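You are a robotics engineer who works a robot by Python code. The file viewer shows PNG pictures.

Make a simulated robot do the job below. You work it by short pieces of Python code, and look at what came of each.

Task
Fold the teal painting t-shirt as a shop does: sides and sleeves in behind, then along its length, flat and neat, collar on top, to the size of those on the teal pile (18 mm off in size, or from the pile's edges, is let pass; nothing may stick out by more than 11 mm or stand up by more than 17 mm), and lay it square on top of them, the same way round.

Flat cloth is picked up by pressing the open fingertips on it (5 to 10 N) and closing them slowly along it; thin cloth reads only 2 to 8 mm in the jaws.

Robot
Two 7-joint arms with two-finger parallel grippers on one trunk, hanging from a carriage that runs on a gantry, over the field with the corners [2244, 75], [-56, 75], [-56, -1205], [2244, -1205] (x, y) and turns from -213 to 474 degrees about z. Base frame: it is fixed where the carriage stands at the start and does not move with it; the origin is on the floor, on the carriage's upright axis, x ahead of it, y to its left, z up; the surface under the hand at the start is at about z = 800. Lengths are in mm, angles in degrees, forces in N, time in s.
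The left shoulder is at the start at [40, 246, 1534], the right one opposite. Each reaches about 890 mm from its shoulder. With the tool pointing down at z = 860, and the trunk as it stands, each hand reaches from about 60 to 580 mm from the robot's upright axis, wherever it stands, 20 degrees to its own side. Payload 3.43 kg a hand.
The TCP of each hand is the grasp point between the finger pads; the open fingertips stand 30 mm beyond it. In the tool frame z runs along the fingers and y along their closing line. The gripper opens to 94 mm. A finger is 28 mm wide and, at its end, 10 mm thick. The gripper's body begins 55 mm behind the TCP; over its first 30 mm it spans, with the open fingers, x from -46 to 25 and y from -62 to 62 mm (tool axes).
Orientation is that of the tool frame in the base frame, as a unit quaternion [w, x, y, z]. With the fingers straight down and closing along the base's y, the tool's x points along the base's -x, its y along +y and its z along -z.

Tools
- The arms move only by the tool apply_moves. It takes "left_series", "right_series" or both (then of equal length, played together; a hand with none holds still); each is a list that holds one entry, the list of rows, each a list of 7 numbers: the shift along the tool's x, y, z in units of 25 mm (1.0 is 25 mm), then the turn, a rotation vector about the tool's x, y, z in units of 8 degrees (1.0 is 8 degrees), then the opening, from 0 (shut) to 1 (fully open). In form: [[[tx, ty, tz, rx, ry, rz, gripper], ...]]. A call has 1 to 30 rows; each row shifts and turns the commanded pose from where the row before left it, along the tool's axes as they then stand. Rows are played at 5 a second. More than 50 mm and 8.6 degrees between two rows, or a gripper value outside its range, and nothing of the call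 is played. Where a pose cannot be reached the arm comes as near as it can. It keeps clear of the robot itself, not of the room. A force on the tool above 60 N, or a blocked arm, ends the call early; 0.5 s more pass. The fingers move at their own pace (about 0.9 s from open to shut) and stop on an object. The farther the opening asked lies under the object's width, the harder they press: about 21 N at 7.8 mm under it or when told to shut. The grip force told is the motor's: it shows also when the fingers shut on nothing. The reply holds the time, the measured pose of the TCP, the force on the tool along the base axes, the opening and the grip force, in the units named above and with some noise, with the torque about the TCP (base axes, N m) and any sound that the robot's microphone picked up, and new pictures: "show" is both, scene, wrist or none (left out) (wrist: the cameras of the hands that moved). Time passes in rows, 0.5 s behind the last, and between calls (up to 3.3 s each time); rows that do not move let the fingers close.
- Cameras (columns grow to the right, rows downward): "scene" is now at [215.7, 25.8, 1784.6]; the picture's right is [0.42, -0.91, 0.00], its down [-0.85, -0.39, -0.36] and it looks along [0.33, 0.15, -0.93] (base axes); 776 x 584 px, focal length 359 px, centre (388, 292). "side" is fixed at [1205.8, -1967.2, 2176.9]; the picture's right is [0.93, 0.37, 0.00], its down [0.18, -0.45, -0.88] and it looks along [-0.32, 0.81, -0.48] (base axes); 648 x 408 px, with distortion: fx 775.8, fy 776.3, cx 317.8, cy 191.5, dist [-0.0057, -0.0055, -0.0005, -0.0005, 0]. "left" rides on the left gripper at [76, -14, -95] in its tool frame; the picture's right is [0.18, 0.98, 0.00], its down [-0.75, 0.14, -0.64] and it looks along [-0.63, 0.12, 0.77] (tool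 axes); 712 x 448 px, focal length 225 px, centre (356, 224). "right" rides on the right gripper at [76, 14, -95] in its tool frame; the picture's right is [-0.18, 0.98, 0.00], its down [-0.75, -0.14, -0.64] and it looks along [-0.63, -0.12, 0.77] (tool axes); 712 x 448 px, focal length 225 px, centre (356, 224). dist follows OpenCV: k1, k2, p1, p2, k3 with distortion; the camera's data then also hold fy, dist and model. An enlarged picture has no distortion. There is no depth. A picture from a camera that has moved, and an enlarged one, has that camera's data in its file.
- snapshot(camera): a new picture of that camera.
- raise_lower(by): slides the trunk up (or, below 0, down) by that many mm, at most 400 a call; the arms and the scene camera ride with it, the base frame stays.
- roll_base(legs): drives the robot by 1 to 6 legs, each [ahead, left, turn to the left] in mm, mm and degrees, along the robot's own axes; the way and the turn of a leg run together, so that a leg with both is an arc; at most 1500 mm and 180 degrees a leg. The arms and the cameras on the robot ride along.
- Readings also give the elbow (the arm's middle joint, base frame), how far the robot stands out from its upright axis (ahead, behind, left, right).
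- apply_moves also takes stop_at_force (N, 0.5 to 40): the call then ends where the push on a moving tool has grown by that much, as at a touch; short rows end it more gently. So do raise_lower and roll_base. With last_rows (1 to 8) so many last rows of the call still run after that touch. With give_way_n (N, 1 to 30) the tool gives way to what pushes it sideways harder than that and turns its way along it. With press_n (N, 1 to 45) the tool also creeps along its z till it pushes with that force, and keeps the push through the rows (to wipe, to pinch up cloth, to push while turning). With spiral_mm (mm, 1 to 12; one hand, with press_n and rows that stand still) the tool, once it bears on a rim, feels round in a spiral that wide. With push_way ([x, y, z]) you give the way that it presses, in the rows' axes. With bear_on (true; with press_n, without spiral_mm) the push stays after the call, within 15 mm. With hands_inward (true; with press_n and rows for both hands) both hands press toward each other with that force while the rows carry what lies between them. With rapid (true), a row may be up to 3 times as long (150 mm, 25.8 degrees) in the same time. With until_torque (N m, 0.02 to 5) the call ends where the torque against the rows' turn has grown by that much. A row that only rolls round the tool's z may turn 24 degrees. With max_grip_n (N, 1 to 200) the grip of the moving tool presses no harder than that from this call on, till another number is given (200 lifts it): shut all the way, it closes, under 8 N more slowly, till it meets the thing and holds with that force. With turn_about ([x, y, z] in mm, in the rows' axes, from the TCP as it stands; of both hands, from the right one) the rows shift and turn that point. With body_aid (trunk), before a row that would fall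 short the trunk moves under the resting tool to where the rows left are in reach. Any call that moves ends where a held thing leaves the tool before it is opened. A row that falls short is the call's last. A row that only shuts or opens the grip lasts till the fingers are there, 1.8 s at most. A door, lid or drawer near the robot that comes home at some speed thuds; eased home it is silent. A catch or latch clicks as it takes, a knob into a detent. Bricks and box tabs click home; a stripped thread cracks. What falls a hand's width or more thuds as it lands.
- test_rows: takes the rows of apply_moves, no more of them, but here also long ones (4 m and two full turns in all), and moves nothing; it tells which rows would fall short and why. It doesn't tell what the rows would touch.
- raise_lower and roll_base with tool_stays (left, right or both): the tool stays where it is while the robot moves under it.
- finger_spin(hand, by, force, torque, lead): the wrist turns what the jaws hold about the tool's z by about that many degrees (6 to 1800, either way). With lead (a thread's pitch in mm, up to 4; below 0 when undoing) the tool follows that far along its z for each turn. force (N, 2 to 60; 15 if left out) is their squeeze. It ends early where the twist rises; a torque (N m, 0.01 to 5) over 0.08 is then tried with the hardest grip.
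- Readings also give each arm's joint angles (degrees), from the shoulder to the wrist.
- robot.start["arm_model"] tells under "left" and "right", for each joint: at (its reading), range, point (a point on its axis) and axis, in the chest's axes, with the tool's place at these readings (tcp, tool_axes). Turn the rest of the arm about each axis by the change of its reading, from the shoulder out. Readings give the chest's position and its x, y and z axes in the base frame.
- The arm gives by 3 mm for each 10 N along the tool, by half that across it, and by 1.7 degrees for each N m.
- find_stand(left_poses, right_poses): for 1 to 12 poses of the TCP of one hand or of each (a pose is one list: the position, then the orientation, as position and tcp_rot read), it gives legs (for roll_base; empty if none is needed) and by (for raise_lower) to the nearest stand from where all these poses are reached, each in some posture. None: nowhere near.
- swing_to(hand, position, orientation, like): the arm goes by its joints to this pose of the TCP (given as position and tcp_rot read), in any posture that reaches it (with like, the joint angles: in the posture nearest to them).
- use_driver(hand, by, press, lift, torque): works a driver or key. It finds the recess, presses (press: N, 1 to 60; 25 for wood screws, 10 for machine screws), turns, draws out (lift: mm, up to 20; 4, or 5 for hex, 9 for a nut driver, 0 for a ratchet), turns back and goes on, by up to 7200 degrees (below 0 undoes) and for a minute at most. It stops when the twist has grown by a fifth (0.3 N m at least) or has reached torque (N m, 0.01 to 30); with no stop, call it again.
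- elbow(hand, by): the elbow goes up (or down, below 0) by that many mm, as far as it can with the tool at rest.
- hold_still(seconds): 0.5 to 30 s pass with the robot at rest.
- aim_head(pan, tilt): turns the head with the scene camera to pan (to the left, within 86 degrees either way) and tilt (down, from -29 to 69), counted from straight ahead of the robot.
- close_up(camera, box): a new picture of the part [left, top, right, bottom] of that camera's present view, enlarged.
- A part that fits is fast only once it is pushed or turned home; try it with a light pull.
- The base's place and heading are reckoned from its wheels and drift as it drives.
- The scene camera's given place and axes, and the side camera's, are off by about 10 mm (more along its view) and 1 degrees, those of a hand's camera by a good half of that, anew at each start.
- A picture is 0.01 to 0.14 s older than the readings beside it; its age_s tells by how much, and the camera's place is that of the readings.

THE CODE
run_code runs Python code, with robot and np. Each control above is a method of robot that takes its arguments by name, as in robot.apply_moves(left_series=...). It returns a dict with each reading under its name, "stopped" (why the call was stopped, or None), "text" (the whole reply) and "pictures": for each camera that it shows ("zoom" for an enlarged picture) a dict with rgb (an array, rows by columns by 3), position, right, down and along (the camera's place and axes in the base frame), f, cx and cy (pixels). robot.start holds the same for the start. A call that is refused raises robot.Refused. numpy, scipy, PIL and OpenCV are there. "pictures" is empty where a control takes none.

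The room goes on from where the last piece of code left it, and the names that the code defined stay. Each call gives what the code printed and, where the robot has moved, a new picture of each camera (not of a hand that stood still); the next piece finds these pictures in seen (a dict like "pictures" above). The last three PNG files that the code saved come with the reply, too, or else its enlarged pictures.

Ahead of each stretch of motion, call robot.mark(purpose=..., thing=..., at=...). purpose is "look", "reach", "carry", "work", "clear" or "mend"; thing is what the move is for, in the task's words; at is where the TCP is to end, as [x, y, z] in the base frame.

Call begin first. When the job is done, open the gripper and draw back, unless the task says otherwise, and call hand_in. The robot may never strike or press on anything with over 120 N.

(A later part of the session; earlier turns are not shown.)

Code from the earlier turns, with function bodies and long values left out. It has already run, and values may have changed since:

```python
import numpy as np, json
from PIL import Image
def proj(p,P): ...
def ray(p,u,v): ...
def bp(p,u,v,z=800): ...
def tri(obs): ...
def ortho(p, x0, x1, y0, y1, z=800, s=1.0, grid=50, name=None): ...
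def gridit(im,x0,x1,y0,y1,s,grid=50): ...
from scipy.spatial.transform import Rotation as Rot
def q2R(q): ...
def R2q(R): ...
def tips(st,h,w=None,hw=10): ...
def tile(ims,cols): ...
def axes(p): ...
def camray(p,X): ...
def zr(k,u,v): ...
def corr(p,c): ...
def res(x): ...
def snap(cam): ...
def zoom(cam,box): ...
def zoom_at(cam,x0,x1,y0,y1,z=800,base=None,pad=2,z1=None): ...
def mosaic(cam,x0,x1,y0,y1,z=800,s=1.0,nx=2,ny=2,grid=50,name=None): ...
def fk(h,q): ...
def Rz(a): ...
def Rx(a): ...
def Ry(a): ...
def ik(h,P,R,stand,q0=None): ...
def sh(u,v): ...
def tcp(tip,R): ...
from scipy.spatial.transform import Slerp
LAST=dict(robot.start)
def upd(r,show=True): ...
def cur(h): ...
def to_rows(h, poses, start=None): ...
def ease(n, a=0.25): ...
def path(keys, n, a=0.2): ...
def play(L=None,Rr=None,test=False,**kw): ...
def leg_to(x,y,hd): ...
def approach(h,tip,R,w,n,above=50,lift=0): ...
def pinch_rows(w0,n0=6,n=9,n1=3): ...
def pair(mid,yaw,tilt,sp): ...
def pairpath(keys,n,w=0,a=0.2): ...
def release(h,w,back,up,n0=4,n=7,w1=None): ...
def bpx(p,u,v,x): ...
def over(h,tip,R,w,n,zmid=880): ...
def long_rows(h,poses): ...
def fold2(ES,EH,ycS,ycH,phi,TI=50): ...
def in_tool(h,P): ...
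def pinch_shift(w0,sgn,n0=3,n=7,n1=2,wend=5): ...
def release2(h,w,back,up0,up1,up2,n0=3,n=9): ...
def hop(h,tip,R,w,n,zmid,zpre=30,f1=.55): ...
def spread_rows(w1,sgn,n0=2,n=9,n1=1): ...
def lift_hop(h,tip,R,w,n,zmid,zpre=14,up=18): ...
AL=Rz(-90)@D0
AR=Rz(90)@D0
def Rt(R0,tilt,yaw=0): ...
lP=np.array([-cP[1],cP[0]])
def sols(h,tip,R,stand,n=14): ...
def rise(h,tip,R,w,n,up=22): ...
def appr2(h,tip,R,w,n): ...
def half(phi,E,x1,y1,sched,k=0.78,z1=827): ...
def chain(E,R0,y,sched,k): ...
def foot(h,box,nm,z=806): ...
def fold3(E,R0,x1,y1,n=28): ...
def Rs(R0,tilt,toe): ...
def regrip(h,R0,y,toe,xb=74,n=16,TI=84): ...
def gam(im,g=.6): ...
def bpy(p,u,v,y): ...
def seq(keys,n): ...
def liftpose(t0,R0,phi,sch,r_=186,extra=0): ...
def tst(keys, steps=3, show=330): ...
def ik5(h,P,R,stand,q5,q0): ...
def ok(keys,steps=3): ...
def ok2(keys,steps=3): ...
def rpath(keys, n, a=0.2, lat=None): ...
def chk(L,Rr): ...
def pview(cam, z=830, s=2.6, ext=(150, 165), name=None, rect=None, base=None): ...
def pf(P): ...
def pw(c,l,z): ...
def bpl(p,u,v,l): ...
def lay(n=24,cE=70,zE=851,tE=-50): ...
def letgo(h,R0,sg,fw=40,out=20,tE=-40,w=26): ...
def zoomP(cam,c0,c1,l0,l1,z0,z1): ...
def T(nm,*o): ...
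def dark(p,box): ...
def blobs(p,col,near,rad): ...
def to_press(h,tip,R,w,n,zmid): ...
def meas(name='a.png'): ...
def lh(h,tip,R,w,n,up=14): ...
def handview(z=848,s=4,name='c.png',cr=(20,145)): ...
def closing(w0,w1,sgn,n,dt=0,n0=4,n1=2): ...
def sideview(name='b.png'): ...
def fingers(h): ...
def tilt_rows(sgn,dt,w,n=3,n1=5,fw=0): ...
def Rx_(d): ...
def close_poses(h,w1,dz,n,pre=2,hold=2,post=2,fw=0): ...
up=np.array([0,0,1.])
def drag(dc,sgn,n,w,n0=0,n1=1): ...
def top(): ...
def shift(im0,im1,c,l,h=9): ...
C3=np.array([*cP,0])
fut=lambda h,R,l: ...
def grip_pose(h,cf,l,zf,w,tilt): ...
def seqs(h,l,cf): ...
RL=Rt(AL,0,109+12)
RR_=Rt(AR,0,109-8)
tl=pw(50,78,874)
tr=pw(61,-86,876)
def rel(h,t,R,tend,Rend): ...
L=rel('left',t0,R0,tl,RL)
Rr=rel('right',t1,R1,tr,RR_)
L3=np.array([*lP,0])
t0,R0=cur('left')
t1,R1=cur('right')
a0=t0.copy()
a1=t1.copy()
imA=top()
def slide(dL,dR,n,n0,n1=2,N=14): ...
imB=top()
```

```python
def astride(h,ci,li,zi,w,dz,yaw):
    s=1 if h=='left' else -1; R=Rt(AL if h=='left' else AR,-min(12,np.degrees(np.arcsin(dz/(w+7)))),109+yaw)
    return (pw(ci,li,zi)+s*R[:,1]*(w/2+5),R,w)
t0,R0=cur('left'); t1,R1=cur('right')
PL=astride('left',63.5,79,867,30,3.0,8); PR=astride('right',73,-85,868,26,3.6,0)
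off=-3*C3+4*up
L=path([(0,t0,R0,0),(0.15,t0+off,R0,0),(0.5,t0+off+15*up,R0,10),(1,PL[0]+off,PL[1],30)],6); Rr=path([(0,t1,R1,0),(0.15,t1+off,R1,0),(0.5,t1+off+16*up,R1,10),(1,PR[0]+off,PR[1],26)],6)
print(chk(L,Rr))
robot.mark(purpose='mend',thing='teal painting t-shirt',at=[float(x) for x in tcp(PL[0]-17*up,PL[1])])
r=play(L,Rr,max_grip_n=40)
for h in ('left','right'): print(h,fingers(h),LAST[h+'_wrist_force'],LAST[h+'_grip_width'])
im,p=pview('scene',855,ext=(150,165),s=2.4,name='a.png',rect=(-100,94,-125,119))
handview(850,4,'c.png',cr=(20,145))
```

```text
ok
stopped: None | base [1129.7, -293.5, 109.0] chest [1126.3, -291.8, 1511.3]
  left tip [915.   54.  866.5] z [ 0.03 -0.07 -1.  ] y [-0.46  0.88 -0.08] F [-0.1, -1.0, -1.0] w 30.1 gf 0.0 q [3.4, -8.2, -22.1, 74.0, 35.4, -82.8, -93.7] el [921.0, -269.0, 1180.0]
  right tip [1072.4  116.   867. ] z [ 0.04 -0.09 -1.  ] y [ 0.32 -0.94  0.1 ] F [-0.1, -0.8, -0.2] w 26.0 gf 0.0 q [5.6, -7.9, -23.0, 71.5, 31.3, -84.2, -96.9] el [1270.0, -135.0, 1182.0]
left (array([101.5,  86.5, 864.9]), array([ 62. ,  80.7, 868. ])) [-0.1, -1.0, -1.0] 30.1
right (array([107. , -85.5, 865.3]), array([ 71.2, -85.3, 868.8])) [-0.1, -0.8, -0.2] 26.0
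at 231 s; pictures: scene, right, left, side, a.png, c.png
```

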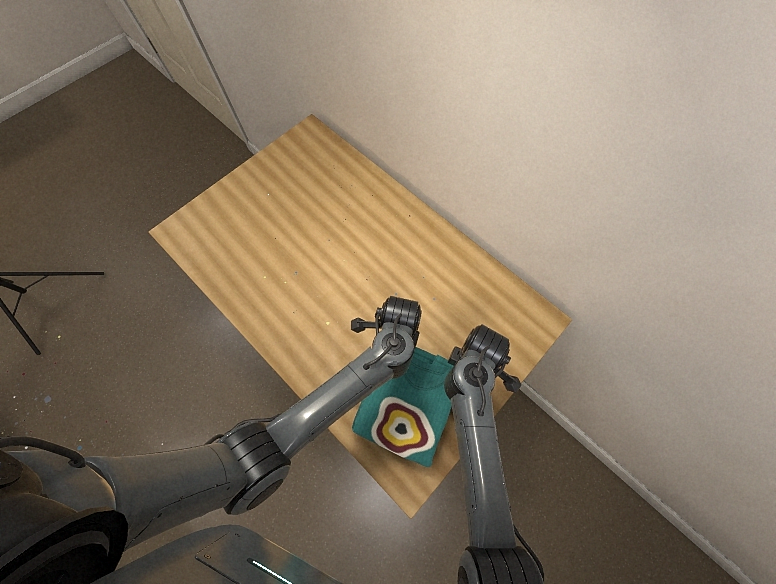

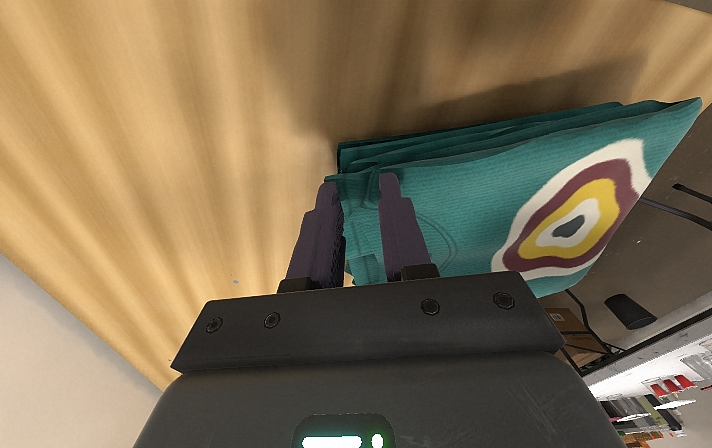

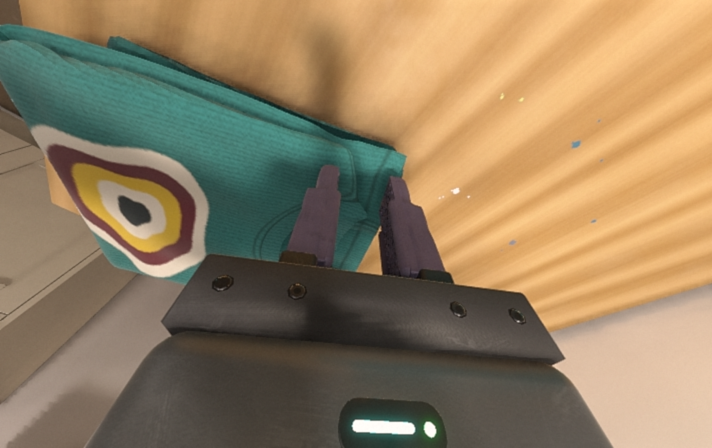

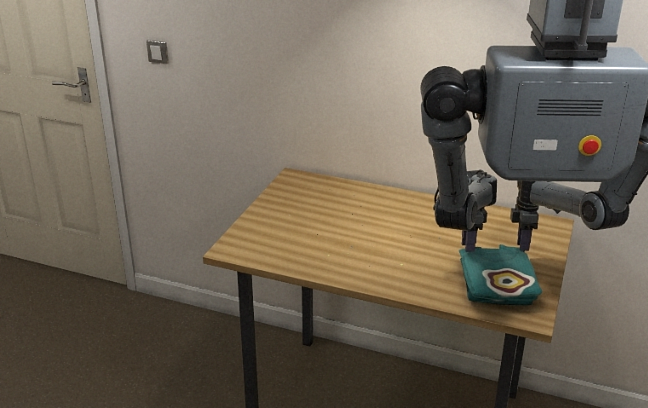

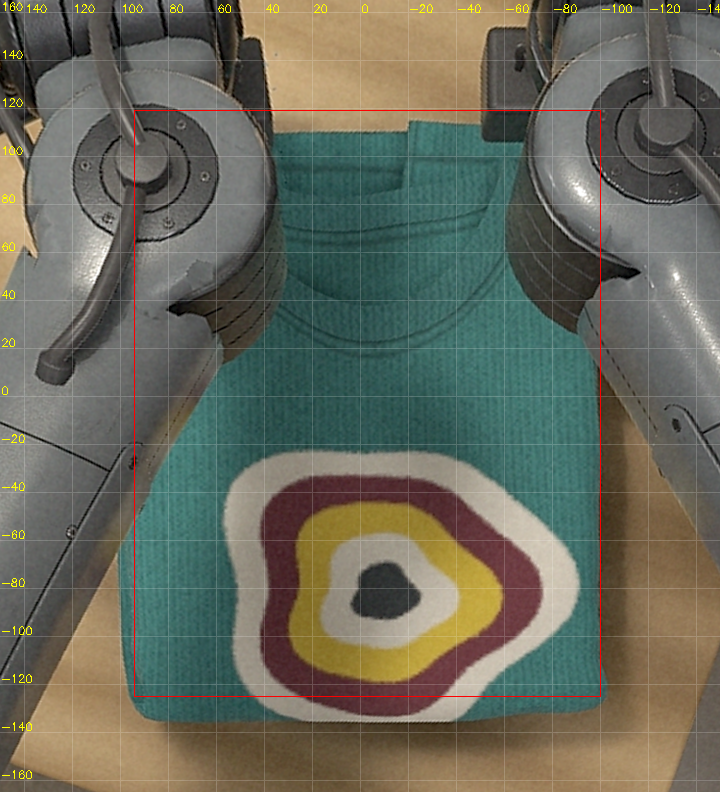

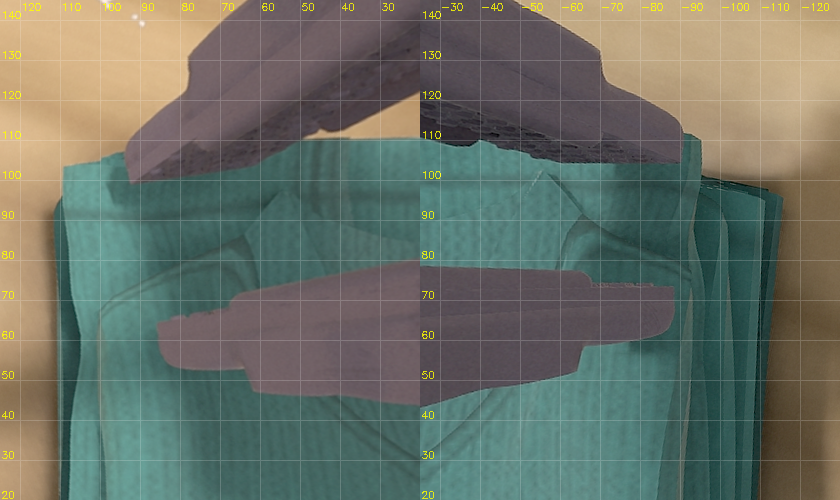

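```python
t0,R0=cur('left'); t1,R1=cur('right')
PL=astride('left',61,83,852,34.5,3.0,5); PR=astride('right',66.5,-82,853,33.5,3.6,0)
L=path([(0,t0,R0,30),(0.4,PL[0]+12*up,PL[1],34.5),(1,*PL)],5); Rr=path([(0,t1,R1,26),(0.4,PR[0]+12*up,PR[1],33.5),(1,*PR)],5)
print(chk(L,Rr))
r=play(L,Rr)
def close2(h,w1,dze,n,hold,post=2,fw=1.5):
    t,R=cur(h); w0=LAST[h+'_grip_width']; s=1 if h=='left' else -1
    O=t+s*R[:,1]*(w0/2+5); a0=np.degrees(np.arcsin(-s*R[2,1])); ang=lambda w:min(12,np.degrees(np.arcsin(dze/(w+7))))
    def pose(w,f):
        Rn=R@Rx_(s*(ang(w)-(a0 if hold else ang(w0)))); return (O+f*C3-s*Rn[:,1]*(w/2+5),Rn,w)
    out=[pose(w0,0)]*hold+[pose(w0+(w1-w0)*(i+1)/n,fw*(i+1)/n) for i in range(n)]
    return out+[out[-1]]*post
imA=top()
L=close2('left',20,3.0,4,7); Rr=close2('right',19.5,3.6,4,7)
r=play(L,Rr,press_n=11,bear_on=True)
for h in ('left','right'): print(h,fingers(h),LAST[h+'_wrist_force'],LAST[h+'_grip_width'],LAST[h+'_finger_force'])
imB=top()
for n,(c,l) in dict(flap=(113,-20),print=(-72,-10),collar=(22,-4),neck=(68,0)).items(): print(n,shift(imA,imB,c,l,h=14 if n in('print','collar') else 7))
im,p=pview('scene',855,ext=(150,165),s=2.4,name='a.png',rect=(-100,94,-125,119))
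handview(848,4,'c.png',cr=(20,145)); sideview()
```

```text
ok
stopped: None | base [1129.7, -293.5, 109.0] chest [1126.3, -291.7, 1511.3]
  left tip [912.8  55.8 849.8] z [ 0.03 -0.06 -1.  ] y [-0.41  0.91 -0.07] F [-0.3, 0.5, 1.9] w 34.1 gf 0.0 q [3.6, -9.1, -19.8, 70.8, 31.7, -79.3, -95.2] el [925.0, -265.1, 1181.0]
  right tip [1069.6  114.9  850.9] z [ 0.03 -0.08 -1.  ] y [ 0.32 -0.94  0.09] F [-0.4, 1.2, 3.2] w 33.2 gf 0.1 q [5.8, -9.3, -21.1, 68.1, 29.6, -80.5, -96.6] el [1263.0, -136.0, 1183.0]
stopped: None | base [1129.7, -293.6, 109.0] chest [1126.2, -291.8, 1511.3]
  left tip [910.6  63.2 846.2] z [ 0.05 -0.1  -0.99] y [-0.4   0.91 -0.11] F [-0.1, -6.7, 13.6] w 18.3 gf 0.1 q [6.7, -10.2, -17.5, 66.3, 29.8, -80.4, -95.1] el [924.0, -247.0, 1185.0]
  right tip [1066.6  121.7  846.5] z [ 0.04 -0.12 -0.99] y [ 0.32 -0.94  0.13] F [2.0, -4.1, 11.5] w 18.3 gf 0.6 q [8.8, -10.5, -18.9, 63.3, 27.7, -81.1, -96.4] el [1252.0, -121.0, 1189.0]
left (array([105.9,  86. , 844.6]), array([ 77.9,  83.6, 847.8])) [-0.1, -6.7, 13.6] 18.3 0.1
right (array([110.4, -81.7, 844.6]), array([ 82.4, -81.7, 848.3])) [2.0, -4.1, 11.5] 18.3 0.6
flap (1.25, 0.0, 0.91)
print (10.0, 0.5, 0.99)
collar (10.25, 0.75, 0.67)
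neck (8.5, 0.25, 0.76)
at 236 s; pictures: scene, right, left, side, a.png, c.png, b.png
```

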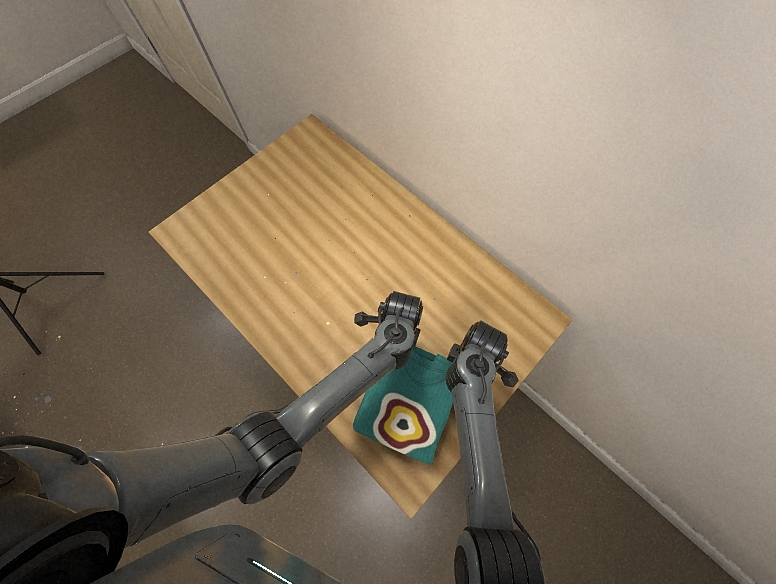

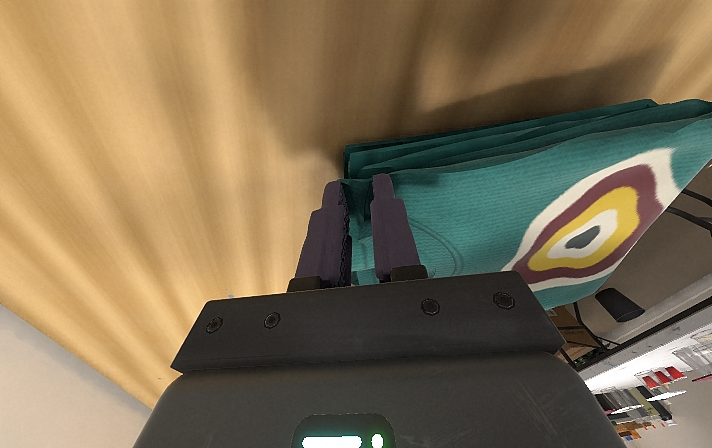

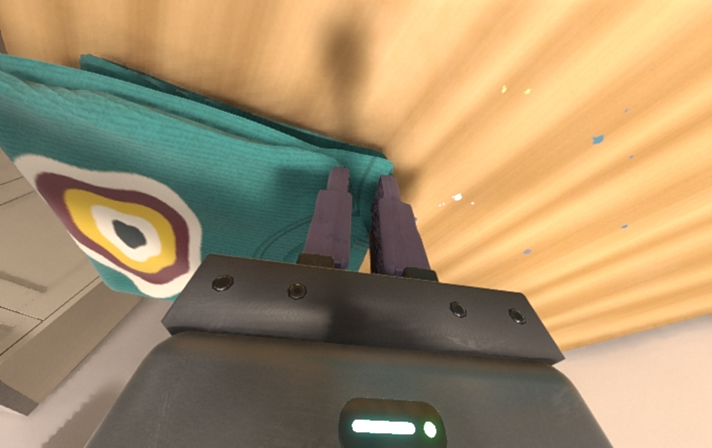

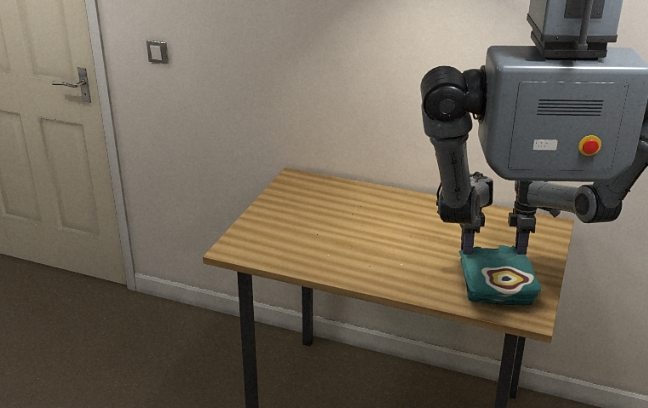

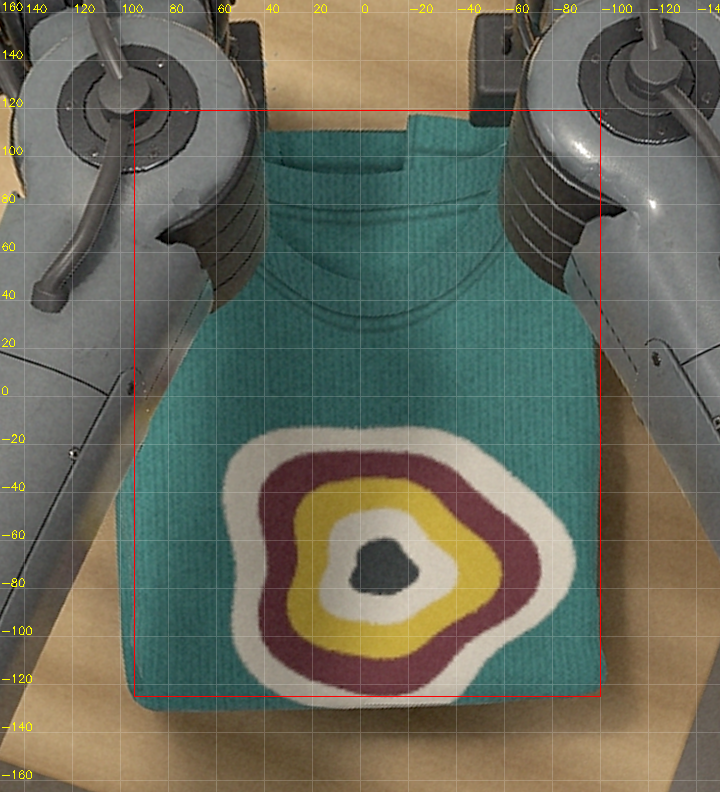

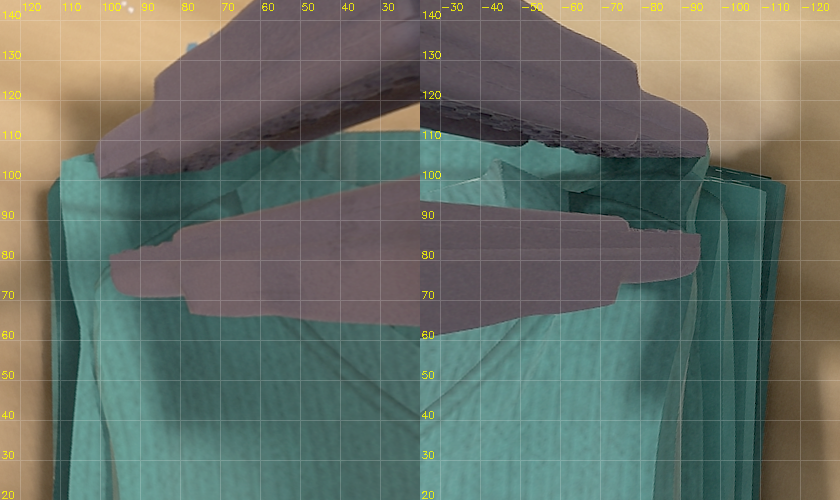

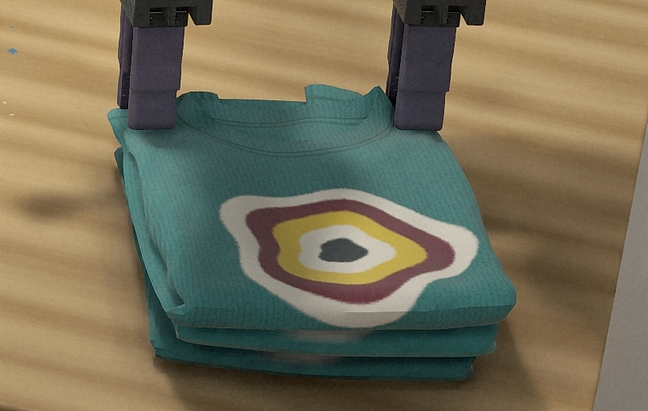

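```python
def close3(h,w1,dze,n,post=2,fw=0.5):
    t,R=cur(h); w0=LAST[h+'_grip_width']; s=1 if h=='left' else -1
    O=t+s*R[:,1]*(w0/2+5); a0=np.degrees(np.arcsin(-s*R[2,1])); ang=lambda w:min(11,np.degrees(np.arcsin(dze/(w+7))))
    def pose(w,f):
        Rn=R@Rx_(s*(ang(w)-a0)); return (O+f*C3-s*Rn[:,1]*(w/2+5),Rn,w)
    out=[pose(w0,0)]*2+[pose(w0+(w1-w0)*(i+1)/n,fw*(i+1)/n) for i in range(n)]
    return out+[out[-1]]*post
imA=top()
L=close3('left',2,2.1,5); Rr=close3('right',2,2.7,5)
print(chk(L,Rr))
r=play(L,Rr,press_n=11,bear_on=True)
for h in ('left','right'): print(h,fingers(h),LAST[h+'_wrist_force'],LAST[h+'_grip_width'],LAST[h+'_finger_force'])
imB=top()
for n,(c,l) in dict(flap=(114,-20),print=(-62,-10),collar=(32,-4),neck=(78,0)).items(): print(n,shift(imA,imB,c,l,h=14 if n in('print','collar') else 7))
im,p=pview('scene',855,ext=(150,165),s=2.4,name='a.png',rect=(-100,94,-125,119))
handview(848,4,'c.png',cr=(20,145)); sideview()
```

```text
ok
stopped: stopped in row 7 (right hand): the arm was blocked (upper arm on the robot's body); the commanded pose is now the measured one | base [1129.7, -293.5, 109.0] chest [1126.3, -291.6, 1511.0]
  left tip [908.6  70.6 847.5] z [ 0.07 -0.14 -0.99] y [-0.39  0.9  -0.16] F [-1.2, 0.4, 3.0] w 1.6 gf 13.4 q [9.7, -10.8, -16.1, 62.6, 28.4, -82.4, -94.8] el [921.0, -230.0, 1190.0]
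  right tip [1065.4  128.7  846.9] z [ 0.06 -0.18 -0.98] y [ 0.32 -0.93  0.18] F [-0.7, 1.9, 4.9] w 2.8 gf 15.8 q [12.3, -11.3, -17.1, 58.7, 26.3, -83.2, -96.1] el [1243.0, -104.0, 1194.0]
left (array([105.3,  84.7, 846.6]), array([ 93.9,  83.8, 848.4])) [-1.2, 0.4, 3.0] 1.6 13.4
right (array([109.8, -82.9, 845.7]), array([ 97.2, -82.9, 848.1])) [-0.7, 1.9, 4.9] 2.8 15.8
flap (1.75, -3.5, 0.81)
print (14.75, -2.75, 0.99)
collar (14.5, 0.0, 0.77)
neck (13.25, 0.0, 0.83)
at 239 s; hardest press of base, trunk or arm so far: 55 N; pictures: scene, right, left, side, a.png, c.png, b.png
```

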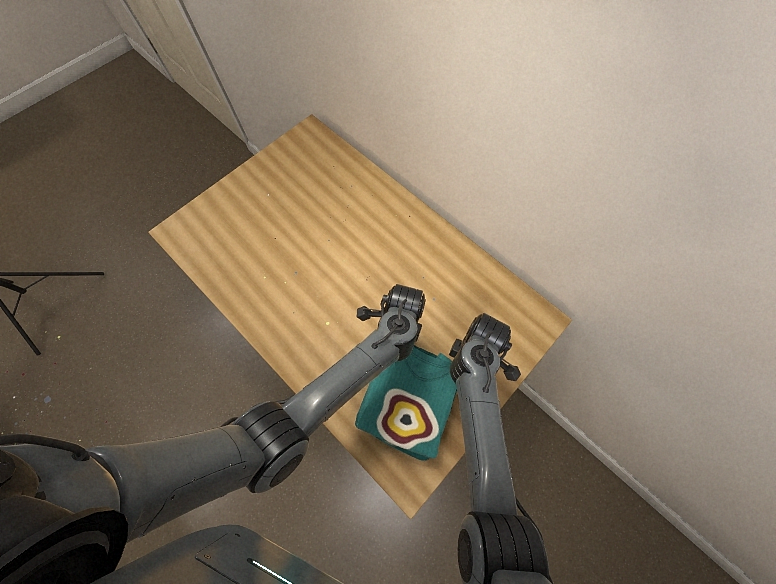

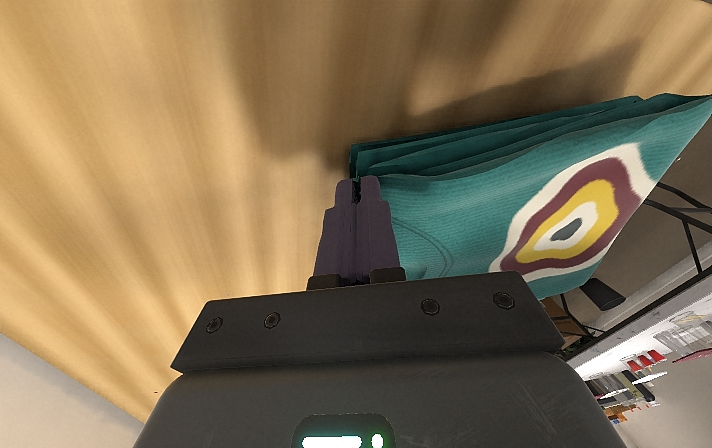

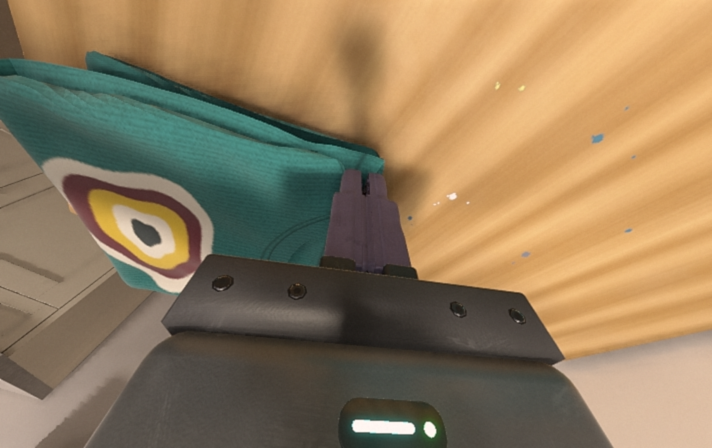

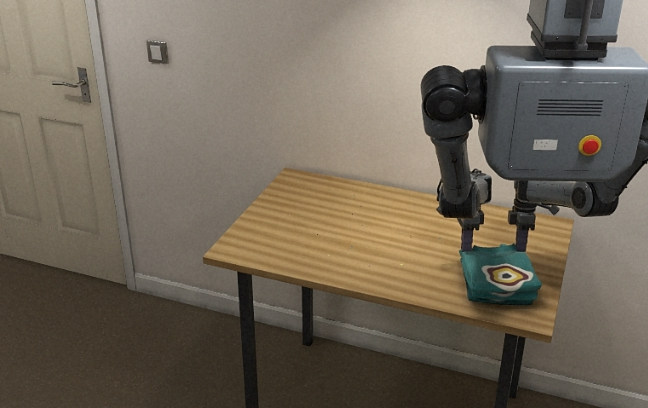

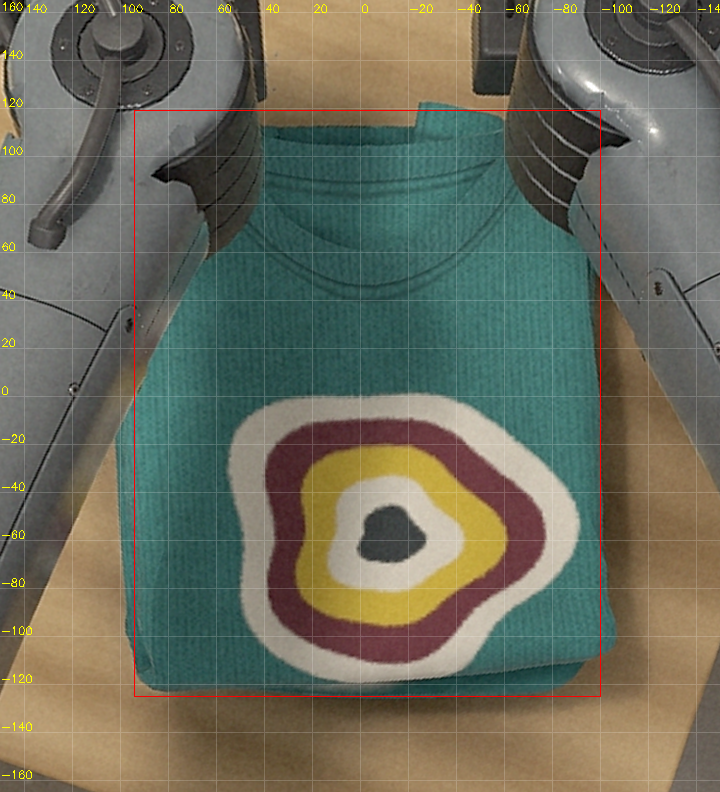

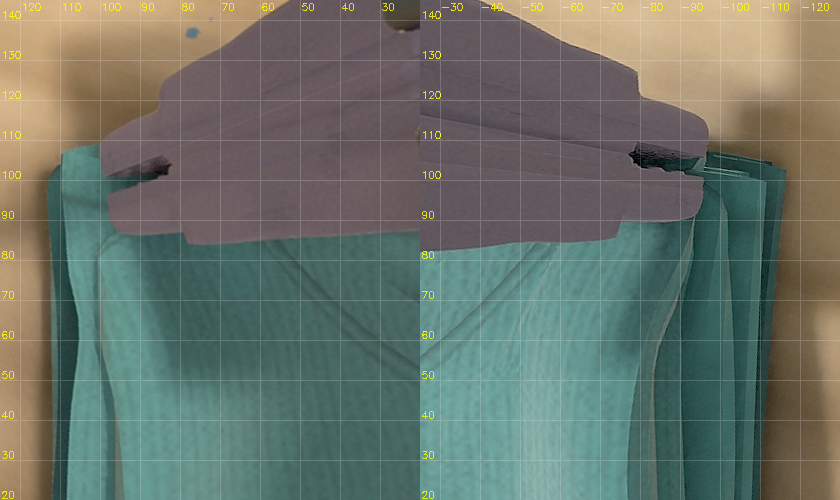

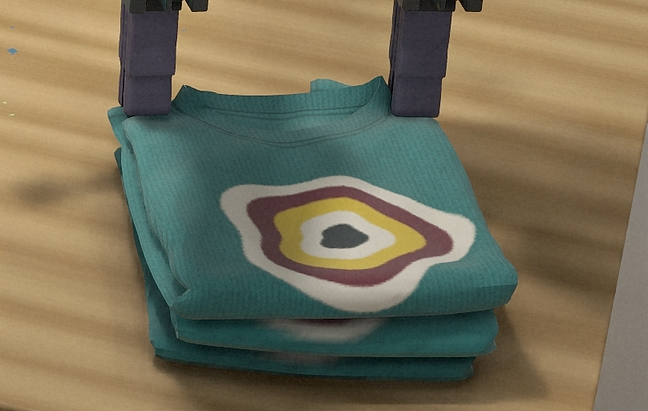

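```python
t0,R0=cur('left'); t1,R1=cur('right')
RL=Rt(AL,-2,109+5); RR_=Rt(AR,-2,109)
tl=pw(84,86,880); tr=pw(88,-86,882)
L=[(t0+1.5*up+1.5*C3,R0,8),(t0+3*up+3*C3,R0,12)]+path([(0,t0+3*up+3*C3,R0,12),(0.45,t0+24*up+1*C3,R0,16),(1,tl,RL,24)],6)
Rr=[(t1+1.5*up+1*C3,R1,8),(t1+3*up+1.5*C3,R1,12)]+path([(0,t1+3*up+1.5*C3,R1,12),(0.45,t1+25*up-1*C3,R1,16),(1,tr,RR_,24)],6)
print(robot.test_rows(left_series=[to_rows('left',L)],right_series=[to_rows('right',Rr)])['text'][:400])
robot.mark(purpose='mend',thing='teal painting t-shirt',at=[float(x) for x in tcp(tl,RL)])
r=play(L,Rr)
print(r['text'][:200])
for h in ('left','right'): print(h,fingers(h),LAST[h+'_wrist_force'],LAST[h+'_grip_width'],LAST[h+'_elbow'])
im,p=pview('scene',855,ext=(150,165),s=2.4,name='a.png',rect=(-100,94,-125,119))
handview(850,4,'c.png',cr=(20,145)); sideview()
```

```text
every row is in reach
stopped: None | base [1129.7, -293.5, 109.0] chest [1126.2, -291.7, 1511.4]
  left tip [911.8  53.9 877.9] z [ 0.01 -0.03 -1.  ] y [-0.41  0.91 -0.03] F [-0.7, 1.4, -0.7] w 23.2 gf 0.0 q [1.7, -5.6, -24.5, 78.8, 33.0, -83.4, -92.8] el [912.0, -283.0, 1176.0]
  right tip [1073.2  113.7  881.4] z [ 0.01 -0.03 -1.  ] y [ 0.33 -0.94  0.03] F [-0.1, 0.6, -0.5] w 22.6 gf 0.2 q [2.7, -5.5, -25.6, 78.3, 30.8, -84.1, -94.7] el [1288.0, -148.0, 1177.0]
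time_s: 242.3
left_position: [911.5, 54.9, 907.9]
left_tcp_rot: [0.002, -0.208, 0.978, -0.017]
left_wrist_force: [-0.7, 1.4, -0.7]
left_wrist_torque: [-0.19, 0.07, 0.12]
left_grip_width: 23.2
left_fin
left (array([ 99.3,  88.1, 877.4]), array([ 66.2,  85.2, 878.5])) [-0.7, 1.4, -0.7] 23.2 [912.0, -283.0, 1176.0]
right (array([103. , -85.4, 880.9]), array([ 70.5, -85.4, 882. ])) [-0.1, 0.6, -0.5] 22.6 [1288.0, -148.0, 1177.0]
at 242 s; hardest press of base, trunk or arm so far: 55 N; pictures: scene, right, left, side, a.png, c.png, b.png
```

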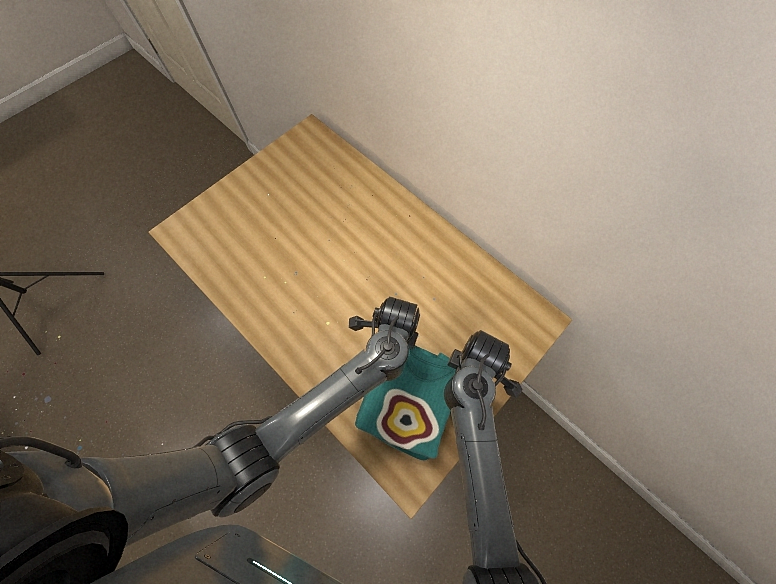

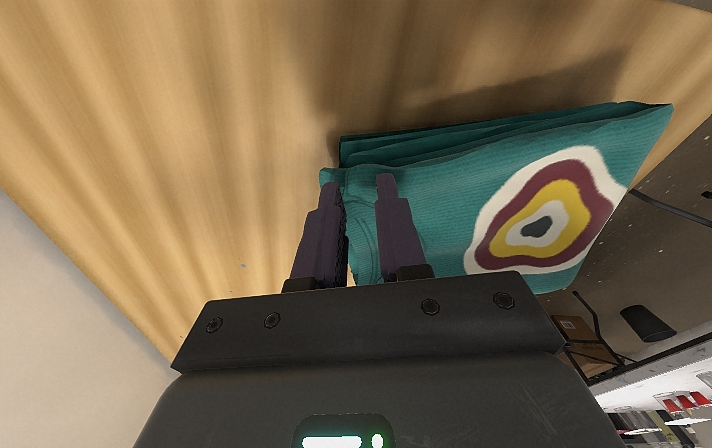

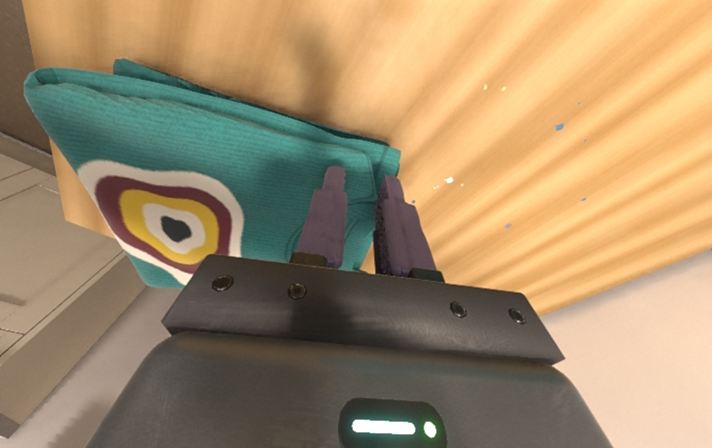

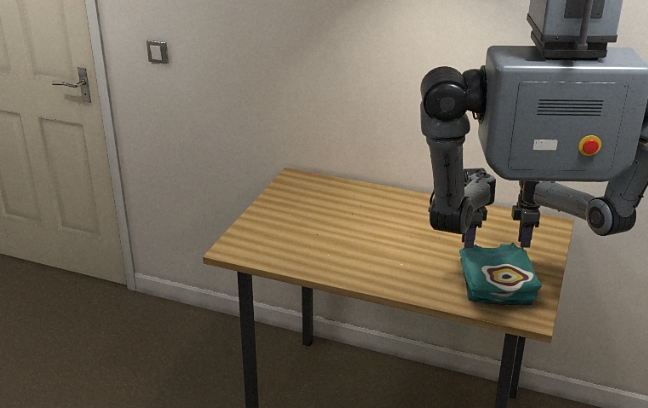

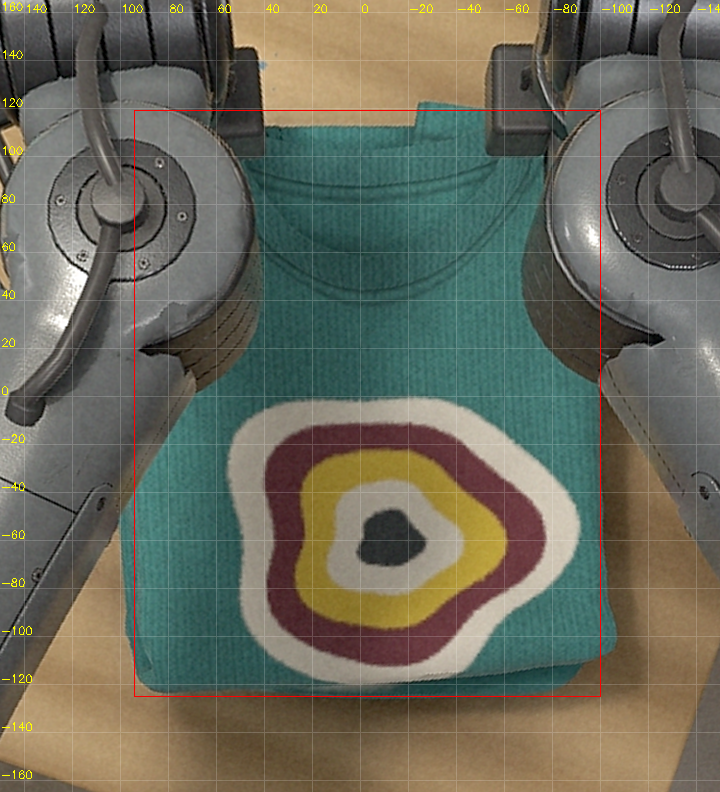

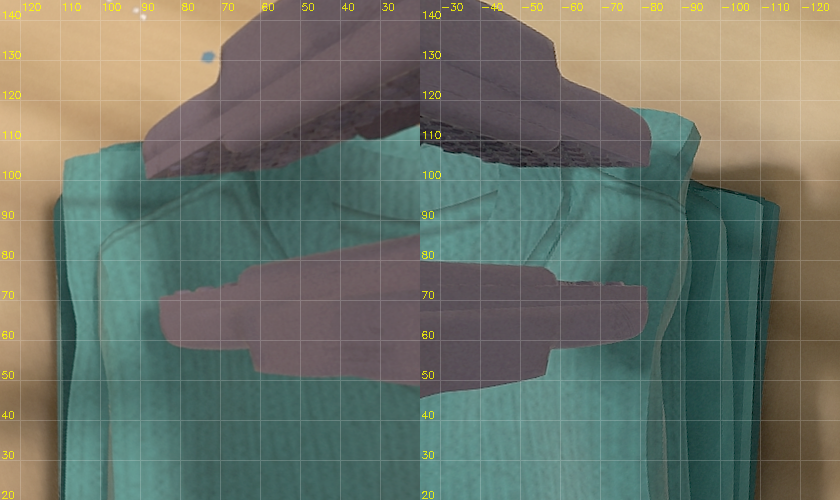

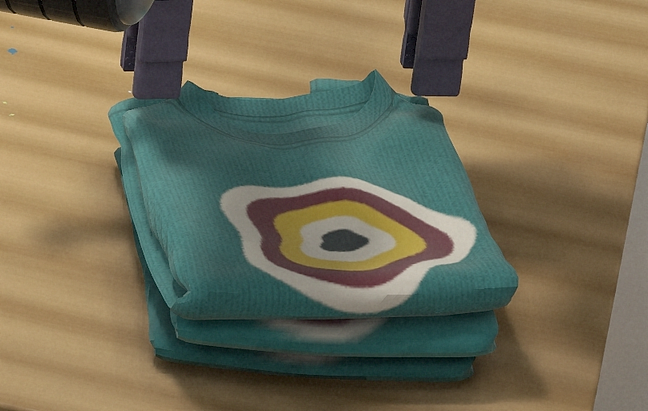

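```python
pl=zoom('left',[15,50,415,300]); pr=zoom('right',[300,80,700,320]); pd=zoomP('side',-130,130,-115,115,815,880)
Image.fromarray(gam(pl['rgb'],.65)).resize((1424,896),Image.BICUBIC).save('a.png'); Image.fromarray(gam(pr['rgb'],.65)).resize((1424,896),Image.BICUBIC).save('b.png'); Image.fromarray(gam(pd['rgb'],.65)).resize((pd['rgb'].shape[1]*2,pd['rgb'].shape[0]*2),Image.BICUBIC).save('c.png')
print(pl['rgb'].shape,pr['rgb'].shape,pd['rgb'].shape)
```

```text
(448, 712, 3) (448, 712, 3) (411, 648, 3)
at 242 s; hardest press of base, trunk or arm so far: 55 N; pictures: a.png, b.png, c.png
```

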